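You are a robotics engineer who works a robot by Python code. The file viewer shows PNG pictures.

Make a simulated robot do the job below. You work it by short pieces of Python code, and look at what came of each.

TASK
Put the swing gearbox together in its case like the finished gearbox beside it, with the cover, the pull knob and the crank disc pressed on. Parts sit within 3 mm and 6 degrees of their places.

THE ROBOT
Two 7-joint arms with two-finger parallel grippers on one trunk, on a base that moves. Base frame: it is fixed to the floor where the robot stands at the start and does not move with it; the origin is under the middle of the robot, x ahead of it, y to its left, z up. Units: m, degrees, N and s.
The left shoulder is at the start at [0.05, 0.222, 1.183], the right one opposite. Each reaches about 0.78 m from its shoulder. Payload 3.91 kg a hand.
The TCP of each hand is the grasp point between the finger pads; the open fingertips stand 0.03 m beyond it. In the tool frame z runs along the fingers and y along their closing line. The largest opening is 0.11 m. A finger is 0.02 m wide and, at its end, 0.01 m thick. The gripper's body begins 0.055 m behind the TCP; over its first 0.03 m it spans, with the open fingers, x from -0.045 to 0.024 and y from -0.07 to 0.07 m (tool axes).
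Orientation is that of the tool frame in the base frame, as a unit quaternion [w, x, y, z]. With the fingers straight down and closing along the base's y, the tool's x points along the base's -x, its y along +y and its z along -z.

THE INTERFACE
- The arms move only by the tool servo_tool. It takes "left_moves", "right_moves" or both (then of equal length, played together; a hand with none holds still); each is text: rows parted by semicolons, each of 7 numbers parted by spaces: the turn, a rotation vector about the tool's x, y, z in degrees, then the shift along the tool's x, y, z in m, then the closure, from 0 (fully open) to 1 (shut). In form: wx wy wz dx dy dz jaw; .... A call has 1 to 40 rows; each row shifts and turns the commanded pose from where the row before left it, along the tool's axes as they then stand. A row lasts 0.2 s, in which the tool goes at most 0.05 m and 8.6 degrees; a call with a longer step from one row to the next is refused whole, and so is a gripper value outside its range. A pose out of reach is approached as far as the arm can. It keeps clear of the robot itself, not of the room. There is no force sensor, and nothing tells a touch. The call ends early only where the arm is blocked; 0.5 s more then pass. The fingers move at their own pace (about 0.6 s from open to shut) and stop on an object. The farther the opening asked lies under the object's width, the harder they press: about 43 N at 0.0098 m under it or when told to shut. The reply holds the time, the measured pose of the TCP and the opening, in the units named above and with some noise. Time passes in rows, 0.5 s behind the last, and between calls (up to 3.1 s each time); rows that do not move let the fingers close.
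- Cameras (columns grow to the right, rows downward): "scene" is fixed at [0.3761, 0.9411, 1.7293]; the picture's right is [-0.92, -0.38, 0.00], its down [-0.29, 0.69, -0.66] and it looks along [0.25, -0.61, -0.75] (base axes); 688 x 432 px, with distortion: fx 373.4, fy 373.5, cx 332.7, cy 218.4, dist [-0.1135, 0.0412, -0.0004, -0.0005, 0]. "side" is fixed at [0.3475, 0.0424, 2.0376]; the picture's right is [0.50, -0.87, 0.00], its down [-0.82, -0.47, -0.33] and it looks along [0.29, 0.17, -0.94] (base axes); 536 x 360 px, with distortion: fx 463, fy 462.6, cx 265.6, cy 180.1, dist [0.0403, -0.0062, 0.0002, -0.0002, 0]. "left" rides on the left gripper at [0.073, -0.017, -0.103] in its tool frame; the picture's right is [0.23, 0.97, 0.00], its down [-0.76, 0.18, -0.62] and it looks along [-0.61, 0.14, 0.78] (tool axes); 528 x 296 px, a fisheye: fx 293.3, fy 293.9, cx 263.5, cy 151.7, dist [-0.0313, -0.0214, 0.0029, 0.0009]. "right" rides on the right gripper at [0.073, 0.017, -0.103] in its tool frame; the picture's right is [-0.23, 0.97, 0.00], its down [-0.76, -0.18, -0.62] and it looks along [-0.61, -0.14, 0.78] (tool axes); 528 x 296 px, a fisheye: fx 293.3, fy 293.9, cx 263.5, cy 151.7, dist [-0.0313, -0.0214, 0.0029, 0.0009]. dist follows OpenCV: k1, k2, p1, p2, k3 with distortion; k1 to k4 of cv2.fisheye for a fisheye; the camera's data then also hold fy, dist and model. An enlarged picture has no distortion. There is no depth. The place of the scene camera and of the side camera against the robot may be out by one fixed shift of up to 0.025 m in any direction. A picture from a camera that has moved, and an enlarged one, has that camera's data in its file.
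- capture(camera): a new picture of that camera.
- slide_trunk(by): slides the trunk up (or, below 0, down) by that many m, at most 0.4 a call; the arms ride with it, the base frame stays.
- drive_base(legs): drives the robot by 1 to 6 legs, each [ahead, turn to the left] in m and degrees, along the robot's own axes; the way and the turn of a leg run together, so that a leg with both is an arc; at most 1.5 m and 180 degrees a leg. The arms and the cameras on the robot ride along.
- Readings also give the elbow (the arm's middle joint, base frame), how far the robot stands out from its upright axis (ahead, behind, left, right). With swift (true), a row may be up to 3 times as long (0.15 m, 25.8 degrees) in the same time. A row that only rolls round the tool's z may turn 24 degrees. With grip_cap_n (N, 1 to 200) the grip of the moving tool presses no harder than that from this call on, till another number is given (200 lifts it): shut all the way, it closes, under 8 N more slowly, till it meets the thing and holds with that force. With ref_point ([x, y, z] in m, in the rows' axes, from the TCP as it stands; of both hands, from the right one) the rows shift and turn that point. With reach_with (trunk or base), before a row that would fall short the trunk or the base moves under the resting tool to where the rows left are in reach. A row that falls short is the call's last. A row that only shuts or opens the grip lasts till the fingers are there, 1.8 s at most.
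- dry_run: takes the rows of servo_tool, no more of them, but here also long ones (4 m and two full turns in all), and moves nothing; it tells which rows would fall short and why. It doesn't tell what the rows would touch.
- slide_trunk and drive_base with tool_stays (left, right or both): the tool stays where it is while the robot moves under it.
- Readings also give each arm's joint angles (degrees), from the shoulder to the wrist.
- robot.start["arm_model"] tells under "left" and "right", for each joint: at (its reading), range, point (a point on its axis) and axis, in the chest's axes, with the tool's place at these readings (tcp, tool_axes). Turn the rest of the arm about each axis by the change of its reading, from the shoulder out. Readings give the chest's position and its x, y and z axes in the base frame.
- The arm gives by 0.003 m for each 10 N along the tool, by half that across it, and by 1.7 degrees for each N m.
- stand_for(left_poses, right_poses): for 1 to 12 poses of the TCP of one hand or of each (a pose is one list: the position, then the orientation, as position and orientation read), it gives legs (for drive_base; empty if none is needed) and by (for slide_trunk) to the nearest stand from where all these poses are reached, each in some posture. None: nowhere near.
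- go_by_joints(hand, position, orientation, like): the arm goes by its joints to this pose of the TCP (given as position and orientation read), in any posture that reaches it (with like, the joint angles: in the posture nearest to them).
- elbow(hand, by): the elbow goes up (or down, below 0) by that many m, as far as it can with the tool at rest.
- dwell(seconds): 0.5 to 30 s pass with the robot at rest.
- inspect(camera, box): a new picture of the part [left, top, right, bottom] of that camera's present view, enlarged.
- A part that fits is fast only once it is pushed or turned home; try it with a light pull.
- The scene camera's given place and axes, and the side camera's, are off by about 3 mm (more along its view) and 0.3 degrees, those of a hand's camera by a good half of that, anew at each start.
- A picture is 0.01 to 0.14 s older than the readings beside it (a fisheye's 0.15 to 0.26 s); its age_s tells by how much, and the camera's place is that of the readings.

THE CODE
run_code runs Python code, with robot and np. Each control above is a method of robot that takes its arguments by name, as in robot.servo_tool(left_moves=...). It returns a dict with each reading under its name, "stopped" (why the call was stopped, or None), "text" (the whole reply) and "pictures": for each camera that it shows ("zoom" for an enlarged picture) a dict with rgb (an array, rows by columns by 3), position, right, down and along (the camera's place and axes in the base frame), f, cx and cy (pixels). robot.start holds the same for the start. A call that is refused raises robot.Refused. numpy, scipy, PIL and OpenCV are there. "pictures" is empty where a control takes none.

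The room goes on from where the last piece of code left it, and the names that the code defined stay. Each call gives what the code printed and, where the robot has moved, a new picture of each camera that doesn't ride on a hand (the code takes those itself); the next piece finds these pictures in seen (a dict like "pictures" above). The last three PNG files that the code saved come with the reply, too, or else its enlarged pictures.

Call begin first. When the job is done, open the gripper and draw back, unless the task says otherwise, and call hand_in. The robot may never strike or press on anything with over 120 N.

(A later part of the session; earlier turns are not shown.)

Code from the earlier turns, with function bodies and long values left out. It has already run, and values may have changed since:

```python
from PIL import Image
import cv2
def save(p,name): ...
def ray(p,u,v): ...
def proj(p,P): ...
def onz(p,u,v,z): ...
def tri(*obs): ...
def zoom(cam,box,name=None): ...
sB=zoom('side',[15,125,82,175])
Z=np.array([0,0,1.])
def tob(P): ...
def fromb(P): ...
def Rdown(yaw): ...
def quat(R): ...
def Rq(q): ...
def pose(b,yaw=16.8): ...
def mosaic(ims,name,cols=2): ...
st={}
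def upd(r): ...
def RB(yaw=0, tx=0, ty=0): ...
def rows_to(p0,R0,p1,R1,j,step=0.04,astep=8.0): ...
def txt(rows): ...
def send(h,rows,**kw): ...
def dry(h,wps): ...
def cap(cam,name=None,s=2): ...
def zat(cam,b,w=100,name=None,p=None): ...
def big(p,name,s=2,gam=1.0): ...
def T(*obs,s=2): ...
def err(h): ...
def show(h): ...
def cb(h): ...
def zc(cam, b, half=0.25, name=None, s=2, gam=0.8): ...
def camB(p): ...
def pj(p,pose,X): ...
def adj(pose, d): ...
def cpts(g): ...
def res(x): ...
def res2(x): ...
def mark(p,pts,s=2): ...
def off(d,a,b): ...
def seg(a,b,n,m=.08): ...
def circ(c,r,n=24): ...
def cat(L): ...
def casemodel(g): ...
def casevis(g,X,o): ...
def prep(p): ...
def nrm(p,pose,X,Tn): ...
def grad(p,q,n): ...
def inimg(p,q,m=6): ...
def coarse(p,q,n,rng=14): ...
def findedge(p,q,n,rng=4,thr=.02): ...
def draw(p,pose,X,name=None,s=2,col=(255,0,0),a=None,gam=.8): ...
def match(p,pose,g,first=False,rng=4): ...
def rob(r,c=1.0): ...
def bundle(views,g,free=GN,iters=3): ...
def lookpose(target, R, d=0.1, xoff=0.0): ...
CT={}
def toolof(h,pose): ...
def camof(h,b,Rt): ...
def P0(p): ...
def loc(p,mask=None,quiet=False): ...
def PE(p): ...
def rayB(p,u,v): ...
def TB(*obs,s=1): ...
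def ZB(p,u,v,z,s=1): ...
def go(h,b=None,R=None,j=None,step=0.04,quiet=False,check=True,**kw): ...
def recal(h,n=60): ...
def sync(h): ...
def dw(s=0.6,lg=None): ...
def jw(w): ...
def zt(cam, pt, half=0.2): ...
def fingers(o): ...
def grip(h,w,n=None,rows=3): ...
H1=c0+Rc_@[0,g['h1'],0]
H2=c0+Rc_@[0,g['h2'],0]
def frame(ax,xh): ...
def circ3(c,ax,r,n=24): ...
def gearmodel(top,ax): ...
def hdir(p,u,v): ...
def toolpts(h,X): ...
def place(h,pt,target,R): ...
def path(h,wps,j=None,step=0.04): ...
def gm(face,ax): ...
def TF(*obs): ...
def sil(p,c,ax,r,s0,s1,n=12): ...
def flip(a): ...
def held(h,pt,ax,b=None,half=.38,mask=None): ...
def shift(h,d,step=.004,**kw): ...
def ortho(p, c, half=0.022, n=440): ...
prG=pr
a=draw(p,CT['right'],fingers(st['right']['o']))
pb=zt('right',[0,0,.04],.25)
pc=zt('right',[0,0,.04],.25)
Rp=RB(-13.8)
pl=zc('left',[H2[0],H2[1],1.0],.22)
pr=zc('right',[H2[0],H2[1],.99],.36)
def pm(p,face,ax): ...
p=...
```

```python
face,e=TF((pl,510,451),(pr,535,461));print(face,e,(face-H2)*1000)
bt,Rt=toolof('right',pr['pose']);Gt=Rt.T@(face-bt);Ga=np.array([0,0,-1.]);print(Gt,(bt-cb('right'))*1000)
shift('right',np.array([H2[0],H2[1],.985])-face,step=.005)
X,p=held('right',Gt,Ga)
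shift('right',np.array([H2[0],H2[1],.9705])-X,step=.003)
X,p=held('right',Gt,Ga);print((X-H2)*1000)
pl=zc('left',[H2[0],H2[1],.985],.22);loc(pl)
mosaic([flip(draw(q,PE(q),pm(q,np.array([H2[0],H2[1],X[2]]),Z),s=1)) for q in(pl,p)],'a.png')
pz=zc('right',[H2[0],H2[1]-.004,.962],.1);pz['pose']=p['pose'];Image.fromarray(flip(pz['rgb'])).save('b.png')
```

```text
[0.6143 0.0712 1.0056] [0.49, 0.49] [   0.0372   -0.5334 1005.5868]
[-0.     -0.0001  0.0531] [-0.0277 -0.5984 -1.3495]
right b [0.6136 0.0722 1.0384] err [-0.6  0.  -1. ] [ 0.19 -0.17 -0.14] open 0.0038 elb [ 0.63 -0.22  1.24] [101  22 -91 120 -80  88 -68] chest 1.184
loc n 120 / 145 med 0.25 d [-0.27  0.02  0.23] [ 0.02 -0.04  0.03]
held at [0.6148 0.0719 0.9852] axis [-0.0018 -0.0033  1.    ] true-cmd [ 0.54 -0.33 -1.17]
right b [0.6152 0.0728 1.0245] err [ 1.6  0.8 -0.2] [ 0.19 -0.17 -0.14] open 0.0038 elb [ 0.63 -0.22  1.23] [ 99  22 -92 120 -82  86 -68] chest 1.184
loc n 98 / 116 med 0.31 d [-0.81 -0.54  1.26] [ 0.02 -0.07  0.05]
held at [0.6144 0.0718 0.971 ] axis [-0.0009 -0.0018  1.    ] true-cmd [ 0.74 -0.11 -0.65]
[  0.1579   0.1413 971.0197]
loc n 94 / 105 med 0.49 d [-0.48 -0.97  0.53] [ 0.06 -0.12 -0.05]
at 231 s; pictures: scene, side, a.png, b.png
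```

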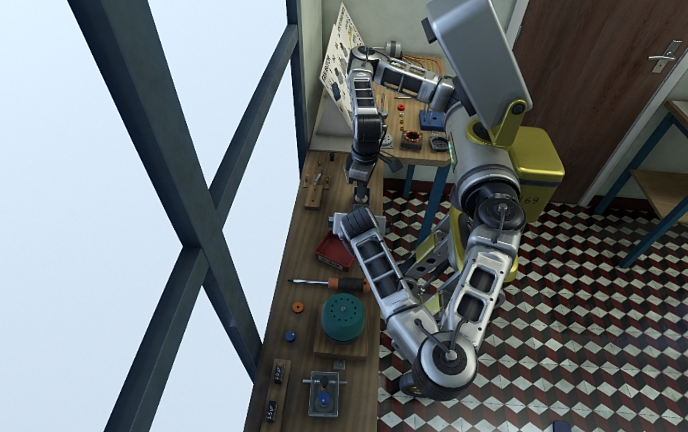

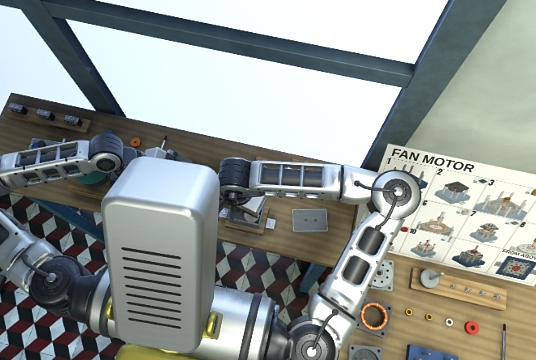

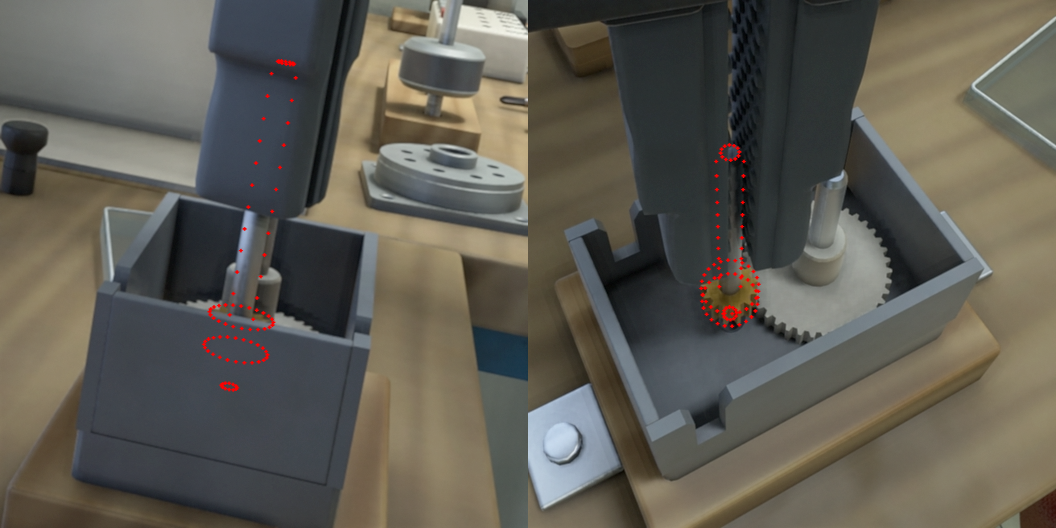

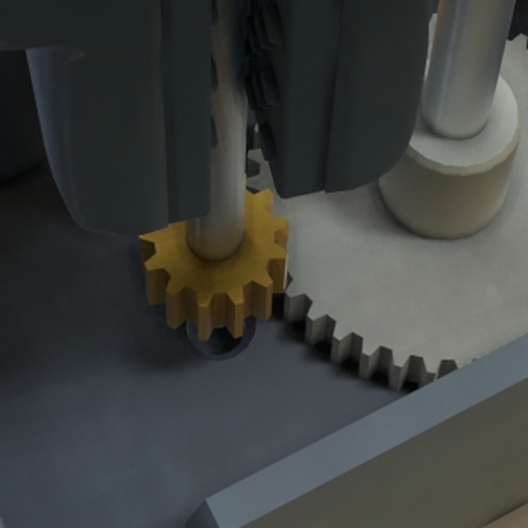

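```python
shift('right',[-.0001,-.0001,-.0098],step=.0012)
X,p=held('right',Gt,Ga);print((X-H2)*1000)
pz=zc('right',[H2[0],H2[1]-.004,.962],.1);pz['pose']=p['pose']
mosaic([flip(draw(p,PE(p),pm(p,np.array([H2[0],H2[1],X[2]]),Z),s=1)),flip(pz['rgb'])],'a.png')
```

```text
right b [0.6144 0.0721 1.0139] err [ 0.9  0.2 -1. ] [ 0.22 -0.06 -0.14] open 0.0038 elb [ 0.64 -0.22  1.22] [ 98  22 -94 121 -84  86 -67] chest 1.184
loc n 92 / 110 med 0.29 d [-0.02  0.43  0.63] [-0.01 -0.    0.03]
held at [0.6141 0.0718 0.9613] axis [-0.0026 -0.0041  1.    ] true-cmd [ 0.51 -0.15 -0.61]
[ -0.0902   0.1266 961.2563]
at 233 s; pictures: scene, side, a.png
```

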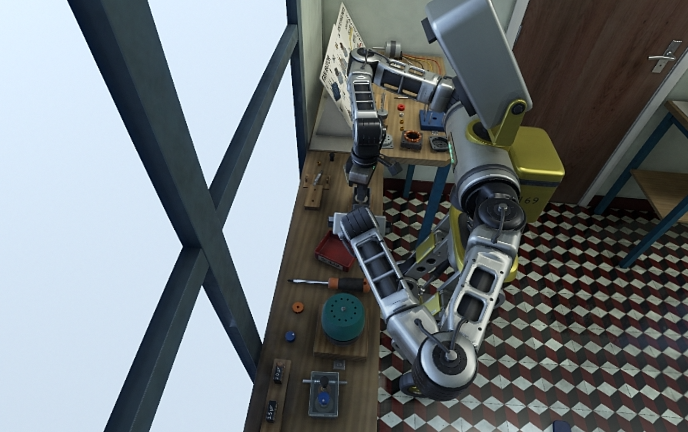

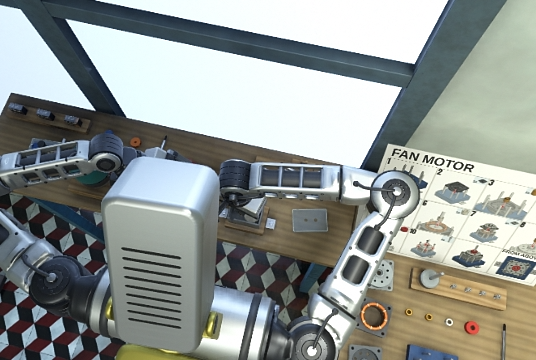

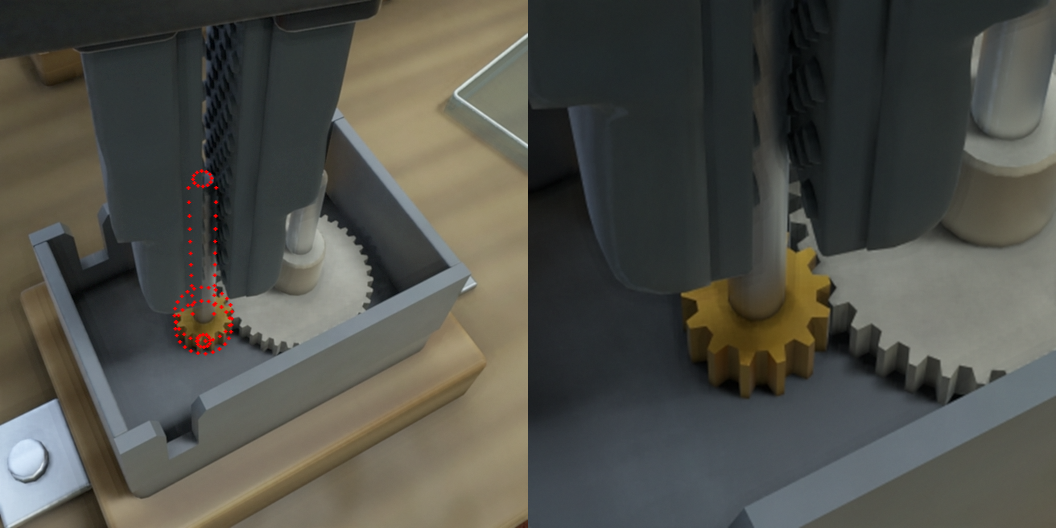

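```python
shift('right',[0,0,-.001],step=.001)
grip('right',.011,None,4);dw()
shift('right',[0,0,.05],step=.008)
go('right',[.62,.06,1.075],RB(0),j=jw(.05));dw(lg='right')
pr=zc('right',[.614,.062,.98],.27);loc(pr)
pl=zc('left',[.614,.06,.99],.17);loc(pl)
big(pr,'a.png');big(pl,'b.png')
```

```text
right b [0.6143 0.0721 1.0138] err [ 0.8  0.3 -0.1] [ 0.19 -0.17 -0.14] open 0.0038 elb [ 0.64 -0.22  1.22] [ 98  22 -94 121 -84  86 -67] chest 1.184
right opening 0.0105
right b [0.6133 0.0732 1.0646] err [-0.2  1.3  0.7] [ 0.3  -0.2  -0.14] open 0.0105 elb [ 0.63 -0.22  1.25] [104  22 -89 119 -76  89 -69] chest 1.183
right b [0.6208 0.0591 1.0744] err [ 0.8 -0.9 -0.6] [-0.28 -0.31 -0.12] open 0.0493 elb [ 0.63 -0.23  1.25] [104  24 -86 119 -75  92 -84] chest 1.183
loc n 118 / 153 med 0.26 d [0.19 0.28 0.61] [-0.06  0.02 -0.03]
loc n 99 / 108 med 0.48 d [-0.46 -0.81  0.66] [ 0.1  -0.11 -0.07]
at 239 s; pictures: scene, side, a.png, b.png
```

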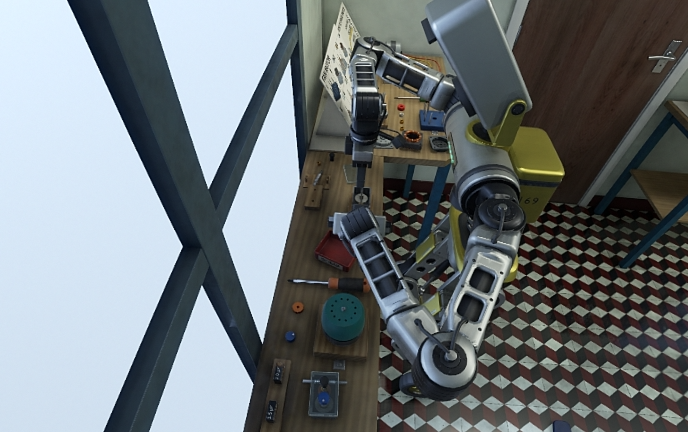

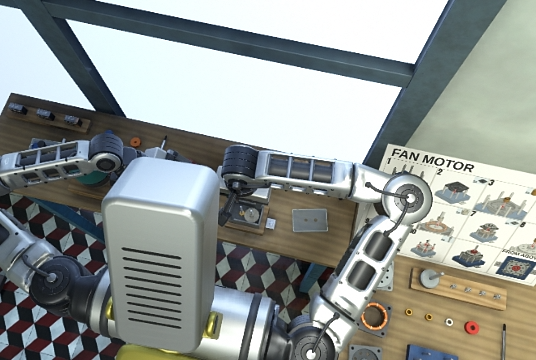

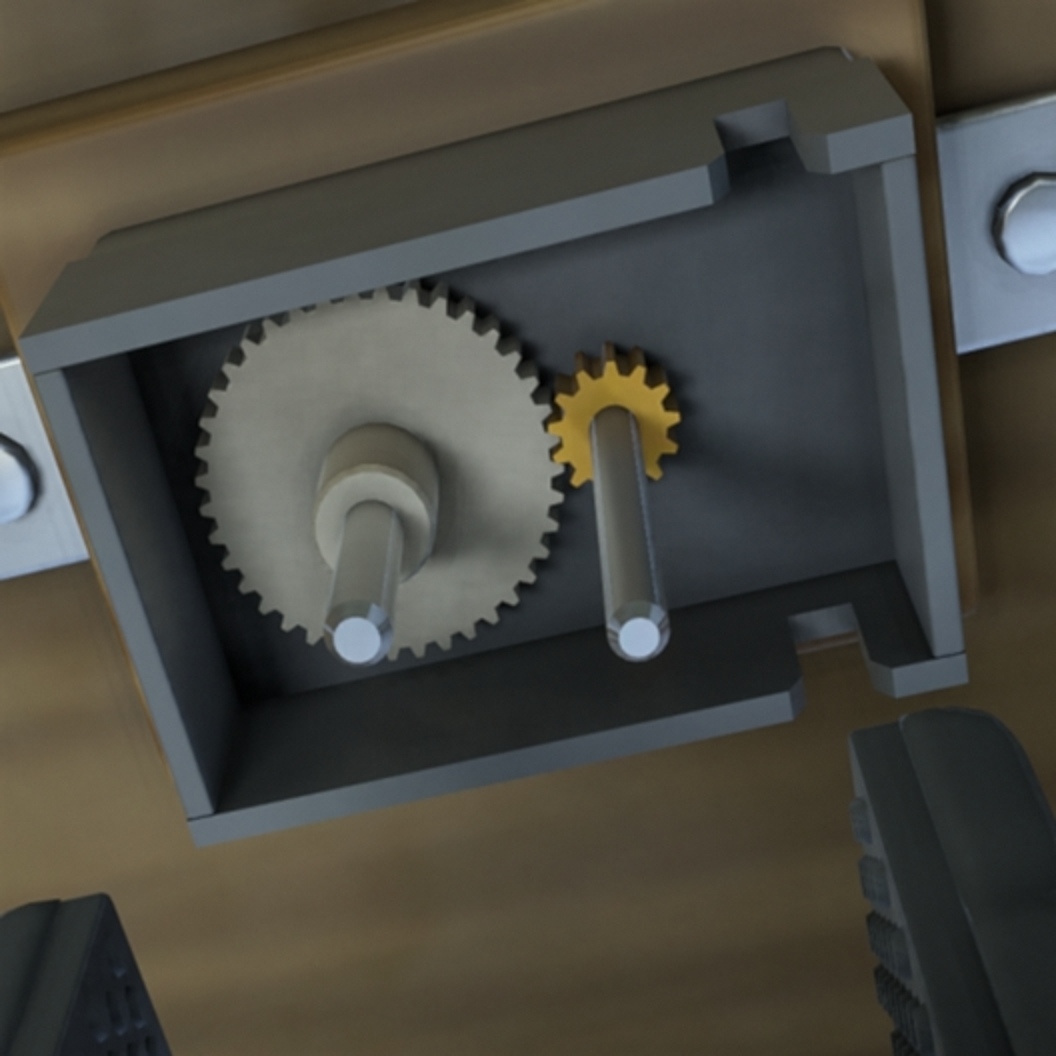

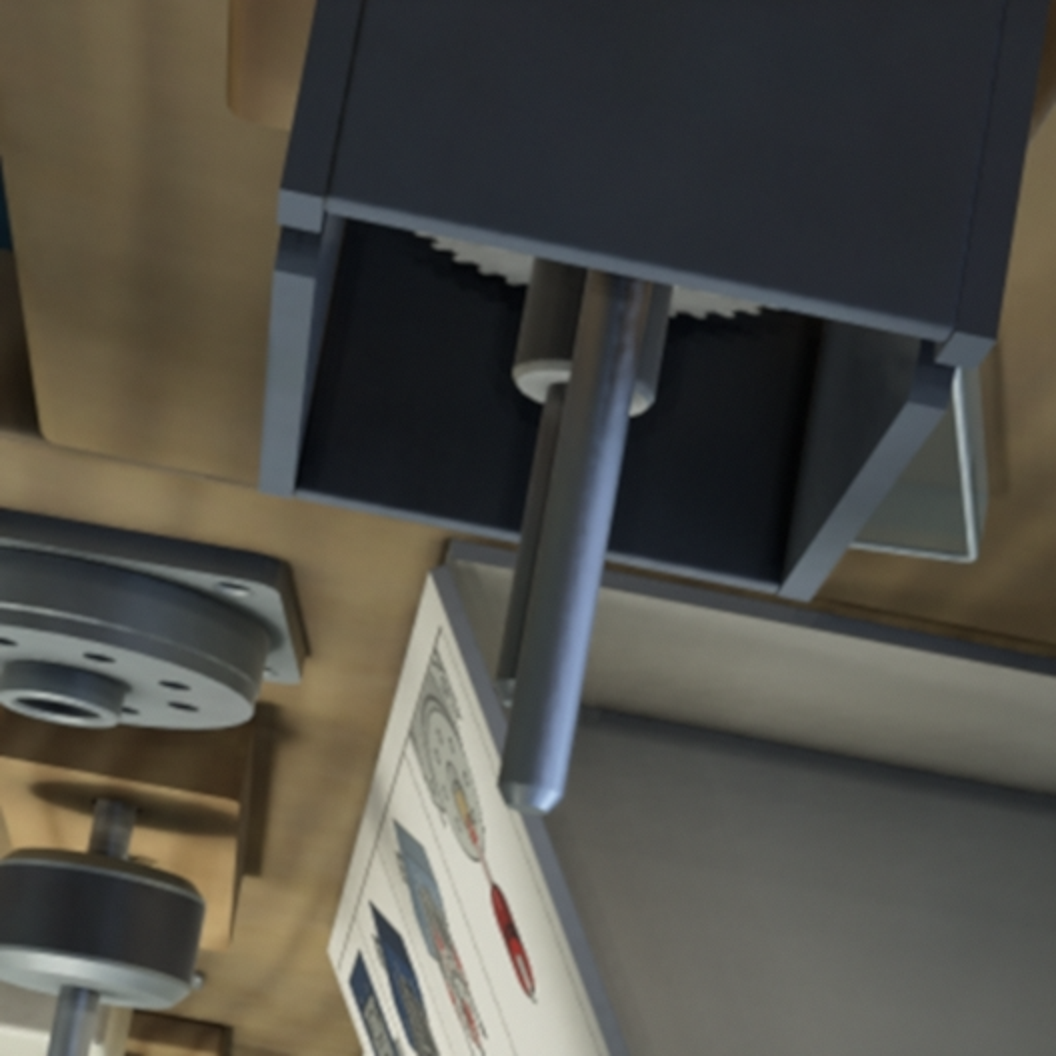

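```python
PT,e=TB((pr,639,637),(pl,529,806),s=2);print('pinion top',PT,e,(PT-H2)*1000)
print('gear top',ZB(pr,357,640,1.0,2))
go('left',[.615,.27,1.16],RB(-90,0,-50));dw()
pg=zc('left',[.60,.06,1.13],.45);loc0=PE(pg)
def box(x0,x1,y0,y1,z0,z1,n=8):
    E=[]
    for a in(x0,x1):
        for b in(y0,y1):E.append(seg((a,b,z0),(a,b,z1),n,0))
        for b in(z0,z1):E.append(seg((a,y0,b),(a,y1,b),n,0))
    for a in(y0,y1):
        for b in(z0,z1):E.append(seg((x0,a,b),(x1,a,b),n,0))
    return cat(E)[0]
Image.fromarray(flip(draw(pg,PE(pg),toolpts('right',np.vstack([box(-.045,.024,-.07,.07,-.085,-.055),[CT['right'][0]]]))))).save('a.png')
s1=zoom('side',[50,120,140,200]);s2=zoom('scene',[295,275,395,365]);mosaic([s1,s2],'b.png')
```

```text
pinion top [0.6145 0.0717 1.0131] [0.06, 0.06] [   0.3023   -0.0347 1013.0989]
gear top [0.6144 0.0477 1.    ]
left b [0.6144 0.2694 1.1603] err [-0.6 -0.6  0.3] [-0.21  0.2  -0.28] open 0.1099 elb [0.42 0.61 1.19] [ 89  80 -67 127 136 -69 -42] chest 1.183
at 240 s; pictures: scene, side, a.png, b.png
```

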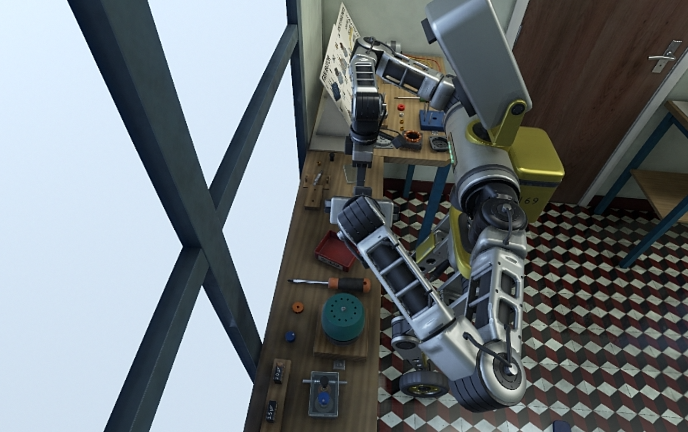

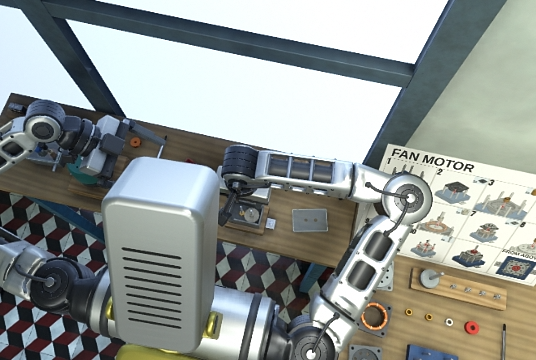

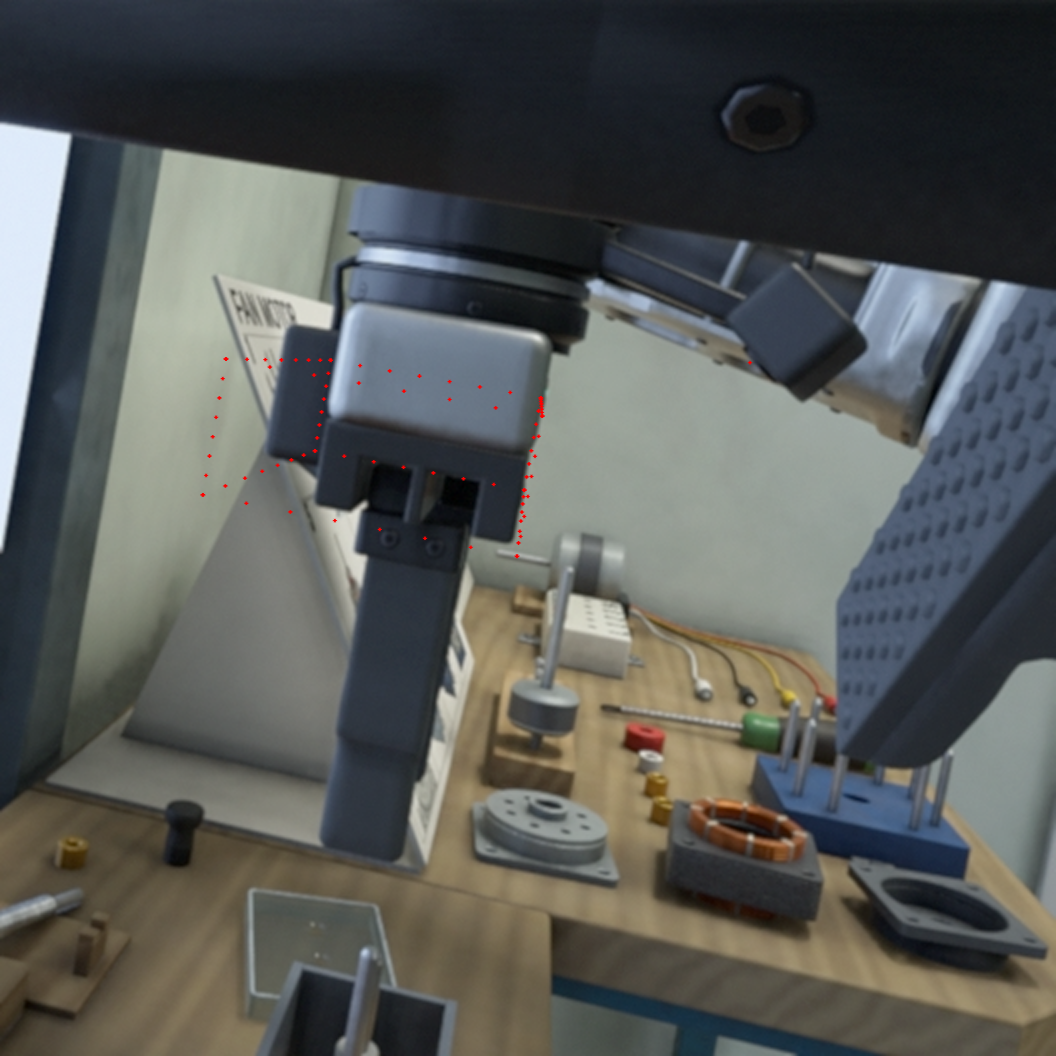

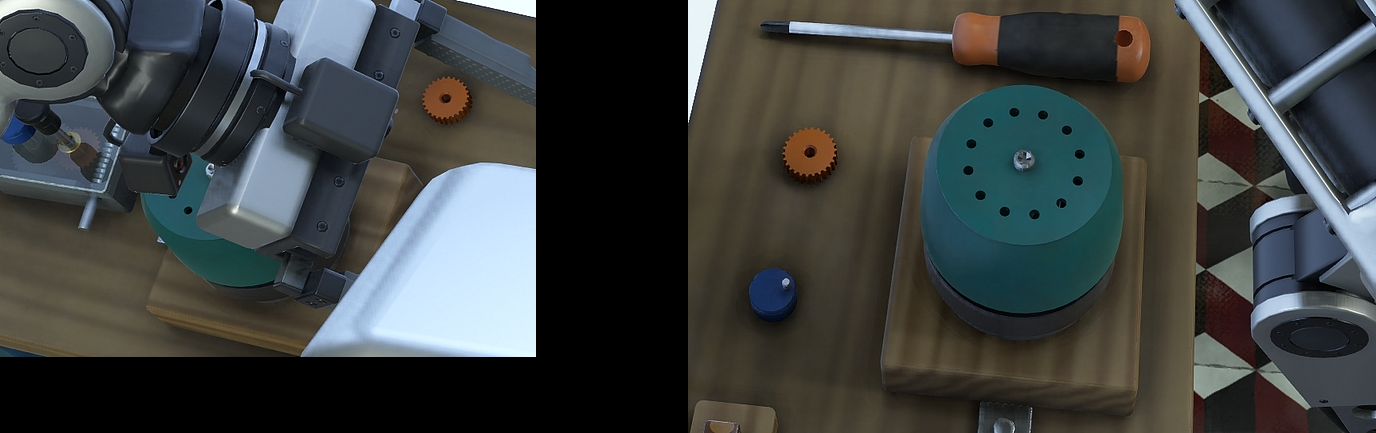

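```python
X,e=tri((sB,511,236),(s2,1024-688,160));FS=np.array([-.008,.0098,-.006]);print(tob(X)+FS,e)
print('cap r',np.linalg.norm(onz(s2,1111-688,165,X[2]-.003)-onz(s2,936-688,160,X[2]-.003))/2,'body r',np.linalg.norm(onz(s2,1123-688,215,X[2]-.04)-onz(s2,921-688,200,X[2]-.04))/2)
for uv in[(1146,158),(912,138),(881,368)]: print('base',tob(onz(s2,uv[0]-688,uv[1],.947))+FS)
print('screwdriver',tob(onz(s2,760-688,26,.932))+FS,tob(onz(s2,955-688,38,.94))+FS)
go('left',[.68,.30,1.16],RB(-40,0,-15));go('left',[.7437,.3903,1.10],RB(10),j=jw(.042))
go('left',[.7437,.3903,1.02],step=.02);dw(lg='left')
p=zt('left',[0,0,.07],.24)
a=draw(p,CT['left'],fingers(st['left']['o']));draw(p,PE(p),cat([circ((.7437,.3903,.9314),.0036),circ((.7437,.3903,.9314),.014,50)])[0],'a.png',a=a,col=(0,255,0))
```

```text
[0.6355 0.4477 1.0463] [1.55, 1.55]
cap r 0.03740014171350941 body r 0.04476575769096203
base [0.5793 0.3849 0.941 ]
base [0.6953 0.3854 0.941 ]
base [0.6954 0.5013 0.941 ]
screwdriver [0.785  0.3199 0.926 ] [0.6805 0.3219 0.934 ]
left b [0.6806 0.3008 1.1604] err [0.6 0.8 0.4] [0.1  0.2  0.28] open 0.1099 elb [0.51 0.56 1.24] [108  59 -77 119 107 -96  24] chest 1.183
left b [0.7447 0.3902 1.0996] err [ 1.  -0.1 -0.4] [-0.09  0.35  0.16] open 0.0418 elb [0.52 0.56 1.23] [ 103   58  -88   99   99 -102   52] chest 1.185
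left b [0.7431 0.3908 1.0199] err [-0.6  0.5 -0.1] [-0.1   0.24 -0.09] open 0.0418 elb [0.52 0.57 1.2 ] [ 96  60 -93 102  93 -92  52] chest 1.185
at 246 s; pictures: scene, side, a.png
```

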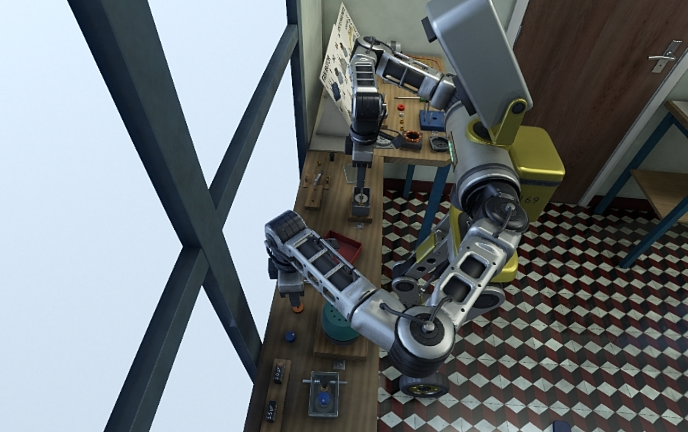

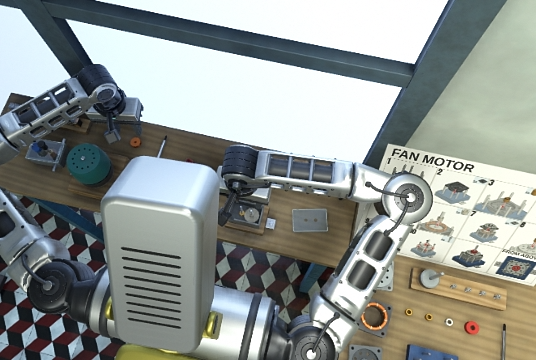

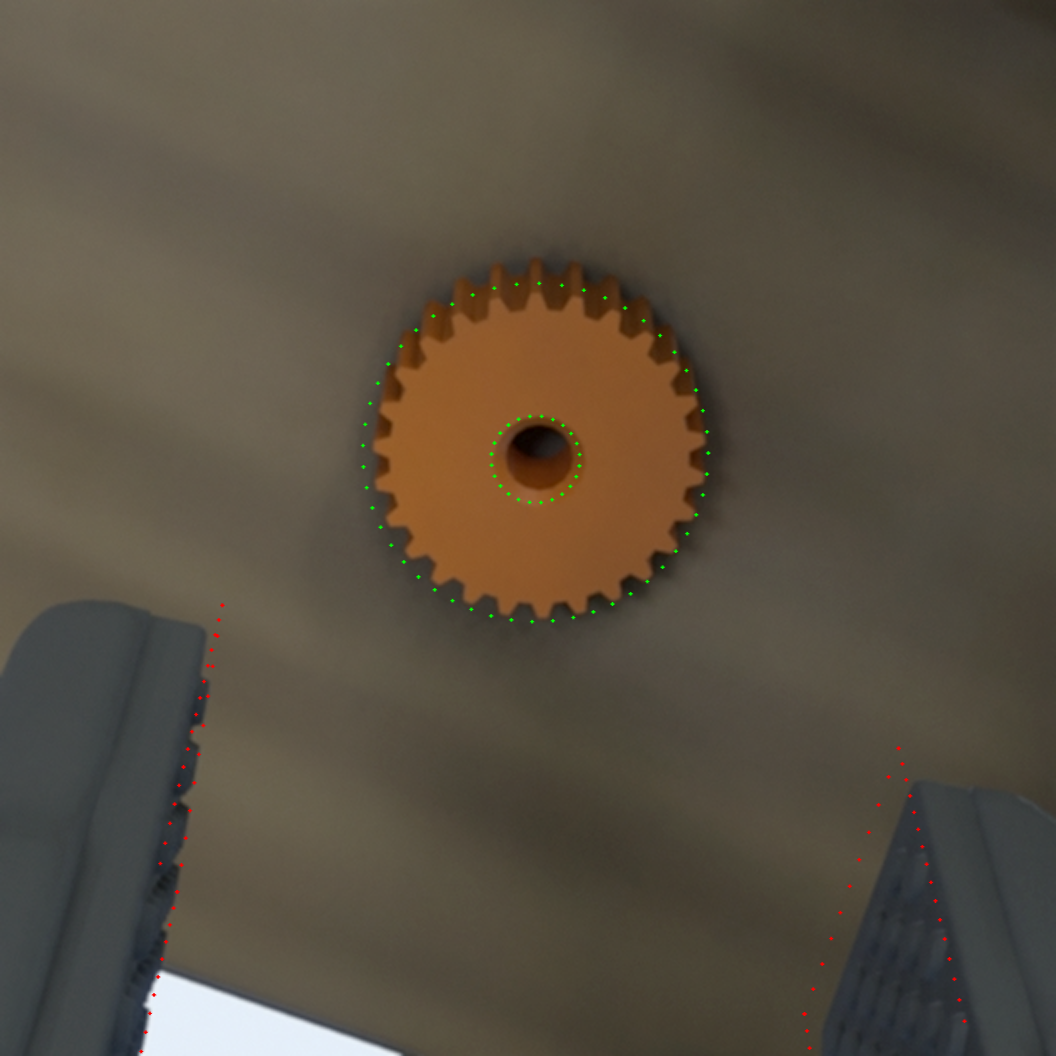

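```python
go('left',[.7437,.3906,.965],step=.012);go('left',[.7437,.3906,.9535],step=.004);dw(lg='left')
pa=zt('left',[0,0,.025],.22)
grip('left',0,35,6);dw()
pb=zt('left',[0,0,.025],.22)
shift('left',[0,0,.02],step=.004);dw(1.0)
pc=zt('left',[0,0,.025],.22);print(st['left']['o'])
mosaic([pa,pb,pc],'a.png',3)
```

```text
left b [0.7448 0.391  0.9636] err [ 1.1  0.4 -1.4] [-0.09  0.35 -0.09] open 0.0418 elb [0.52 0.57 1.18] [ 89  60 -95 102  89 -85  52] chest 1.185
left b [0.7447 0.3909 0.9525] err [ 1.   0.3 -1. ] [-0.1   0.24  0.02] open 0.0418 elb [0.52 0.57 1.18] [ 88  60 -95 102  88 -84  52] chest 1.185
left opening 0.0233
left b [0.7449 0.3907 0.9737] err [1.2 0.1 0.2] [-0.11  0.12 -0.09] open 0.0233 elb [0.52 0.57 1.18] [ 90  60 -94 102  89 -86  52] chest 1.185
0.0233
at 254 s; pictures: scene, side, a.png
```

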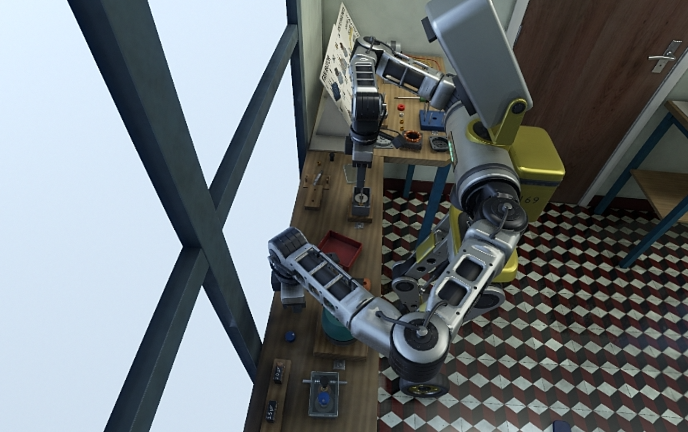

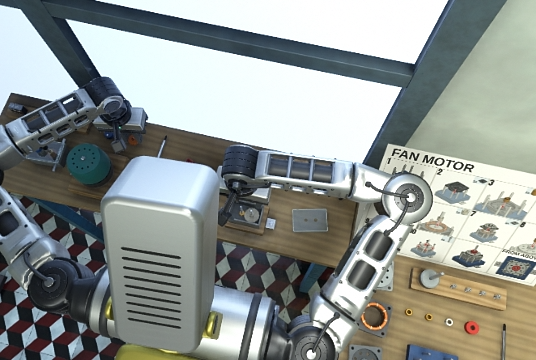

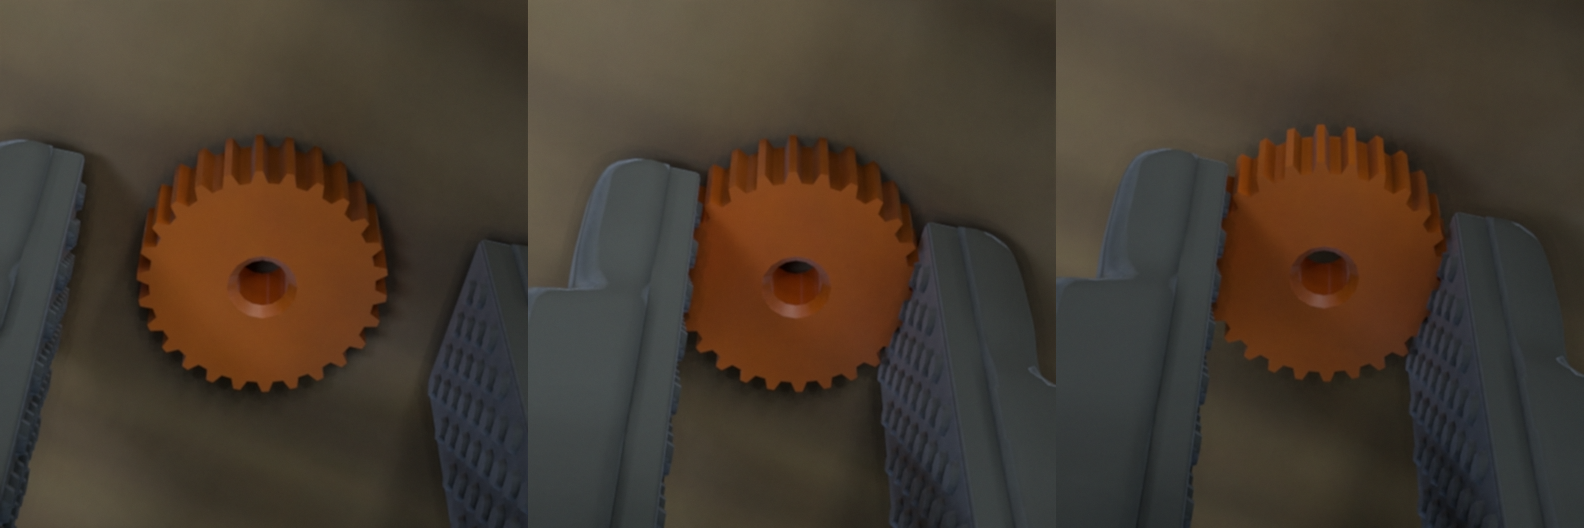

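```python
go('right',[.62,.0,1.11],RB(0),j=jw(.11))
Ro=RB(25,42,0);bo=lookpose([.614,.0717,1.0],Ro,.17,-.01);print(bo)
go('right',bo,Ro)
go('left',[.7437,.3906,1.02],step=.008);go('left',[.70,.22,1.02],RB(-40),step=.008)
go('left',[.66,.15,1.055],RB(-90),step=.008);go('left',[PT[0],PT[1],1.052],step=.008);dw(lg='left');print(st['left']['o'])
pl=zc('left',[H2[0],H2[1],1.0],.36);pr=zc('right',[H2[0],H2[1],1.0],.2)
loc(pl);loc(pr)
def wm(top): return cat([circ(top,.0036),circ(top,.0134,50),circ(top-Z*.009,.0134,50),circ(PT,.0016,12)])[0]
for p,n in[(pl,'a.png'),(pr,'b.png')]:
    Image.fromarray(flip(draw(p,PE(p),wm(np.array([PT[0],PT[1],1.03]))))).save(n)
```

```text
right b [ 0.6199 -0.0012  1.1082] err [-0.1 -1.2 -1.8] [ 0.08 -0.24 -0.25] open 0.11 elb [ 0.6  -0.29  1.26] [106  37 -82 124 -70  97 -91] chest 1.185
[0.5569 0.1706 1.1263]
right hand would fall short: row 7 (row 7: the arm would meet the robot's body; short by 0.009 m and 2.0 degrees; no clear posture reaches the last pose from here; it does with the base -0.1 m ahead and 0.0 to the left; it does with the tool turned by [3.0, 13.0, -7.0] degrees about the base axes; with reach_with the robot looks for a place from which the rows are in reach)
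Traceback (most recent call last):
  File "code56", line 4, in <module>
    go('right',bo,Ro)
    ~~^^^^^^^^^^^^^^^
  File "code27", line 21, in go
    if 'every row is in reach' not in t: print(t);raise RuntimeError('dry run')
                                                  ^^^^^^^^^^^^^^^^^^^^^^^^^^^^^
RuntimeError: dry run
at 255 s; pictures: scene, side
```

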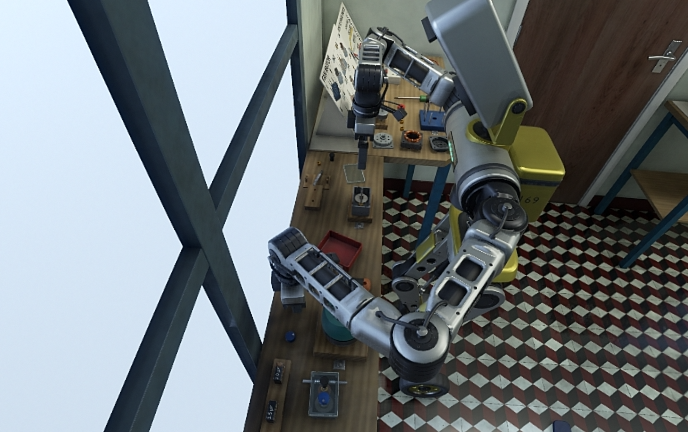

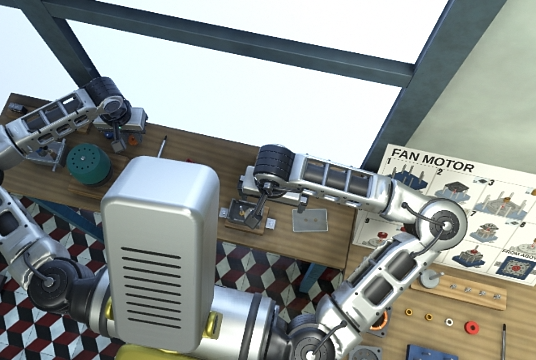

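```python
Ro=RB(0,-40,0);bo=lookpose([.614,.0717,1.0],Ro,.175,0);print(bo)
go('right',bo,Ro)
go('left',[.7437,.3906,1.02],step=.008);go('left',[.70,.22,1.02],RB(-40),step=.008)
go('left',[.66,.15,1.055],RB(-90),step=.008);go('left',[PT[0],PT[1],1.052],step=.008);dw(lg='left');print(st['left']['o'])
pl=zc('left',[H2[0],H2[1],1.0],.36);pr=zc('right',[H2[0],H2[1],1.0],.2)
loc(pl);loc(pr)
def wm(top): return cat([circ(top,.0036),circ(top,.0134,50),circ(top-Z*.009,.0134,50),circ(PT,.0016,12)])[0]
for p,n in[(pl,'a.png'),(pr,'b.png')]:
    Image.fromarray(flip(draw(p,PE(p),wm(np.array([PT[0],PT[1],1.03]))))).save(n)
```

```text
[ 0.614  -0.0408  1.1341]
right b [ 0.6145 -0.0411  1.1337] err [ 0.5 -0.3 -0.4] [-0.04 -0.63 -0.27] open 0.11 elb [ 0.47 -0.4   1.19] [  89   71  -66  132  -58   70 -117] chest 1.185
left b [0.7441 0.3914 1.0204] err [0.4 0.8 0.4] [-0.11  0.12 -0.09] open 0.0233 elb [0.52 0.57 1.2 ] [ 94  60 -91 102  92 -92  52] chest 1.191
left b [0.6999 0.2203 1.0196] err [-0.1  0.3 -0.4] [ 0.2  -0.11  0.13] open 0.0233 elb [0.6  0.49 1.2 ] [ 94  38 -89 112  94 -92  33] chest 1.179
left b [0.6596 0.1501 1.0549] err [-0.4  0.1 -0.1] [-0.14  0.18  0.03] open 0.0233 elb [0.62 0.44 1.21] [ 96  26 -84 113  98 -96  -3] chest 1.185
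left b [0.614  0.0725 1.0535] err [-0.5  0.9  1.5] [-0.07  0.09  0.19] open 0.0233 elb [0.65 0.36 1.22] [ 98  11 -85 111 100 -93  10] chest 1.181
0.0233
loc n 64 / 98 med 0.50 d [-0.38 -0.77 -0.77] [ 0.05 -0.04 -0.03]
loc n 77 / 93 med 0.25 d [0.75 0.06 1.04] [-0.08  0.1   0.03]
at 270 s; pictures: scene, side, a.png, b.png
```

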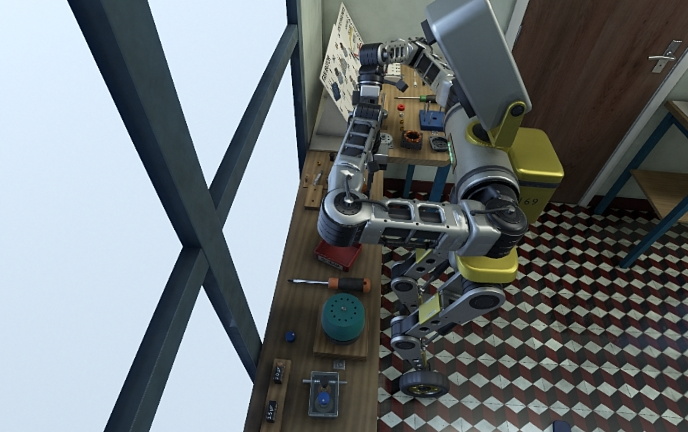

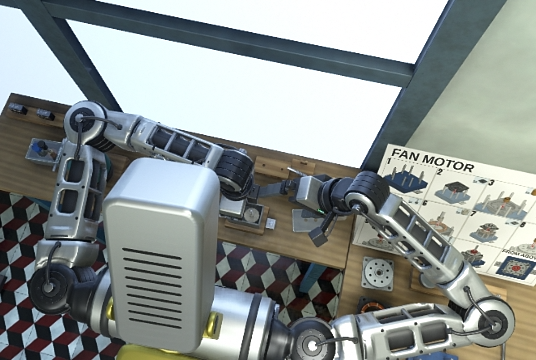

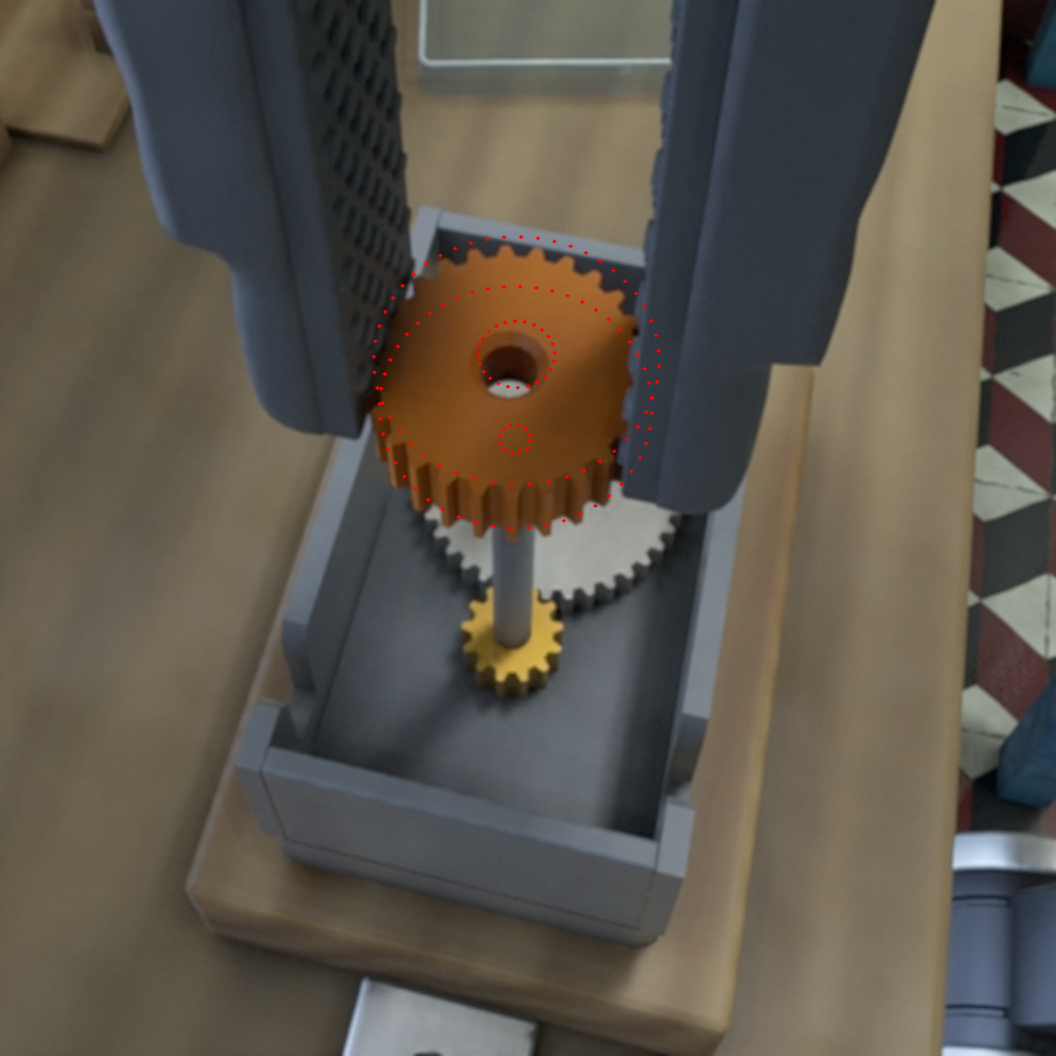

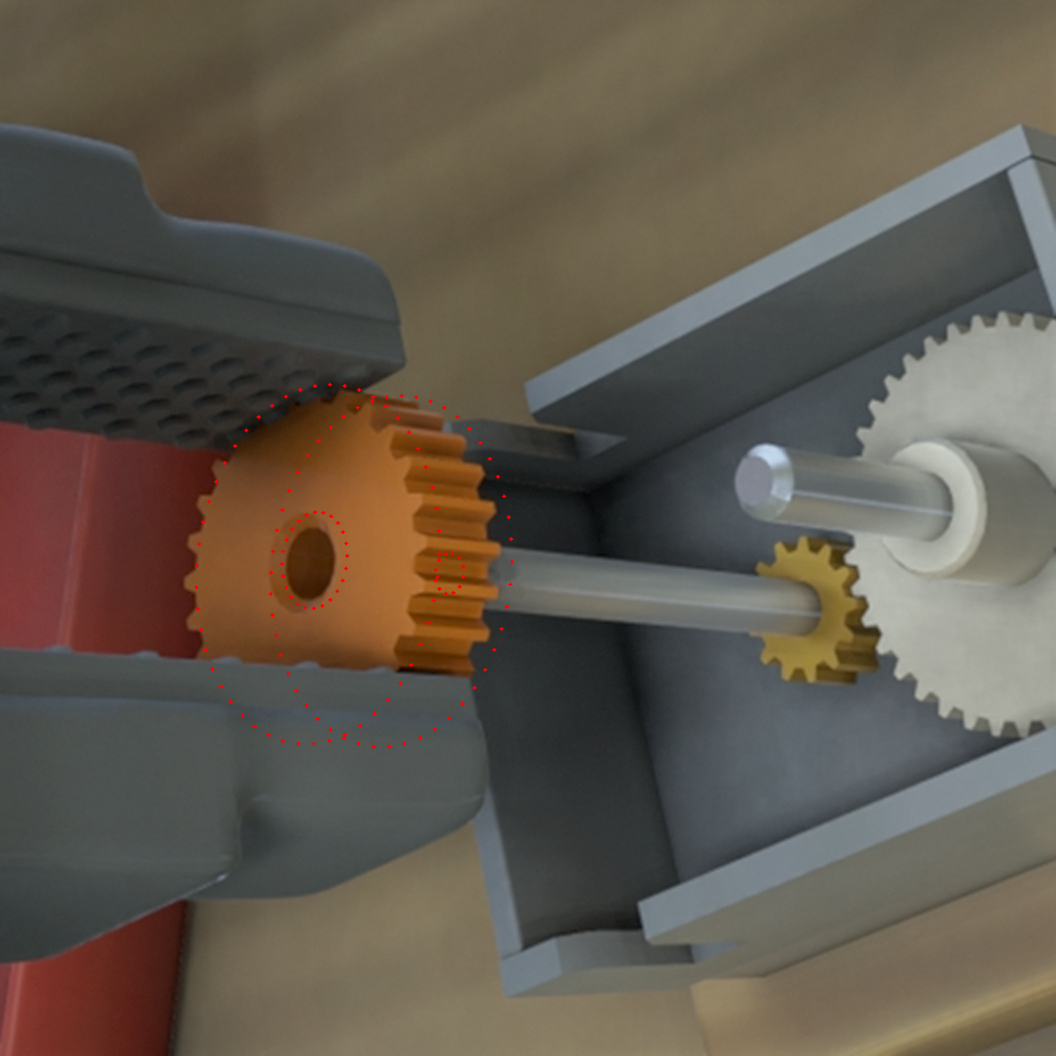

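```python
top,e=TF((pl,511,364),(pr,305,563));print(top,e,(top-PT)*1000)
bt,Rt=toolof('left',pl['pose']);Gt=Rt.T@(top-bt);print(Gt,(bt-cb('left'))*1000)
shift('left',np.array([PT[0],PT[1],1.0245])-top,step=.002);dw(lg='left')
pl=zc('left',[H2[0],H2[1],1.0],.36);pr=zc('right',[H2[0],H2[1],1.0],.2);loc(pl);loc(pr)
bt,Rt=toolof('left',pl['pose']);X=bt+Rt@Gt;print((X-PT)*1000)
mosaic([flip(draw(p,PE(p),wm(np.array([PT[0],PT[1],1.0245]))))[r0:r0+500,c0_:c0_+500] for p,r0,c0_ in[(pl,130,260),(pr,320,150)]],'a.png')
```

```text
[0.6147 0.0728 1.0299] [0.05, 0.05] [ 0.2217  1.132  16.7961]
[0.0005 0.     0.0237] [0.2029 0.6362 1.5639]
left b [0.6145 0.072  1.0475] err [0.2 1.4 0.9] [-0.07  0.09  0.19] open 0.0233 elb [0.65 0.36 1.22] [ 97  11 -85 111  99 -93  10] chest 1.181
loc n 68 / 98 med 0.46 d [ 0.48 -0.68  0.32] [0.05 0.05 0.02]
loc n 72 / 85 med 0.25 d [0.72 0.09 1.04] [-0.08  0.11  0.04]
[ 0.3276  0.2007 11.9535]
at 271 s; pictures: scene, side, a.png
```

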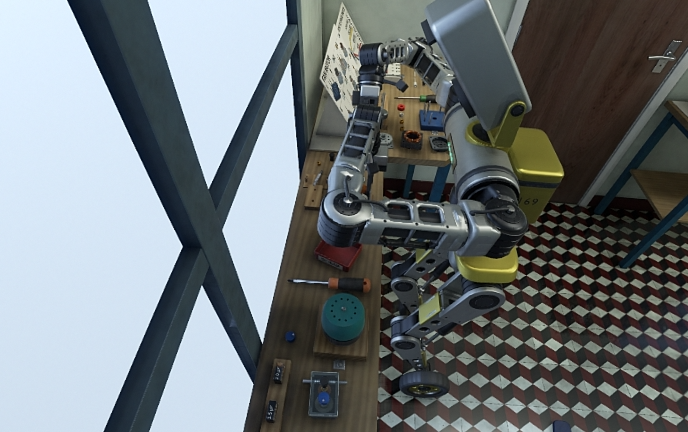

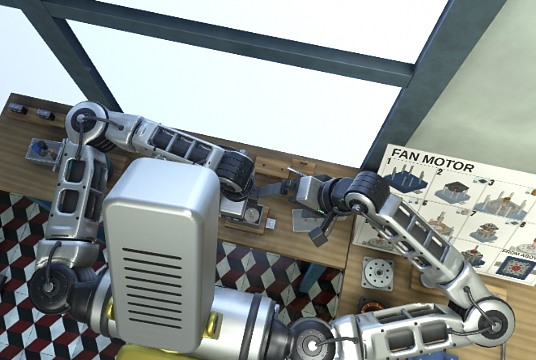

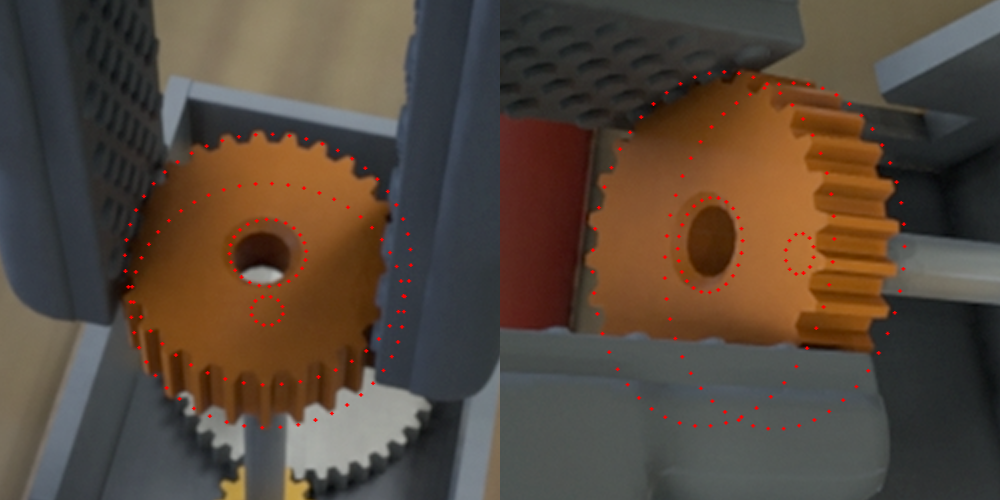

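```python
shift('left',[-.0004,-.0002,-.016],step=.0015);dw(lg='left')
pl=zc('left',[H2[0],H2[1],.99],.36);pr=zc('right',[H2[0],H2[1],1.0],.2);loc(pl);loc(pr)
bt,Rt=toolof('left',pl['pose']);X=bt+Rt@Gt;print((X-PT)*1000)
mosaic([flip(draw(p,PE(p),wm(np.array([PT[0],PT[1],X[2]])),s=1)) for p in(pl,pr)],'a.png')
```

```text
left b [0.6153 0.0707 1.0303] err [ 1.4  0.4 -0.3] [-0.07  0.09  0.19] open 0.0233 elb [0.65 0.36 1.21] [ 96  11 -87 112  97 -92  11] chest 1.181
loc n 67 / 109 med 0.77 d [ 1.63  0.01 -0.58] [0.01 0.18 0.01]
loc n 69 / 85 med 0.24 d [0.71 0.09 0.99] [-0.08  0.11  0.05]
[ 2.5865  0.141  -5.3593]
at 274 s; pictures: scene, side, a.png
```

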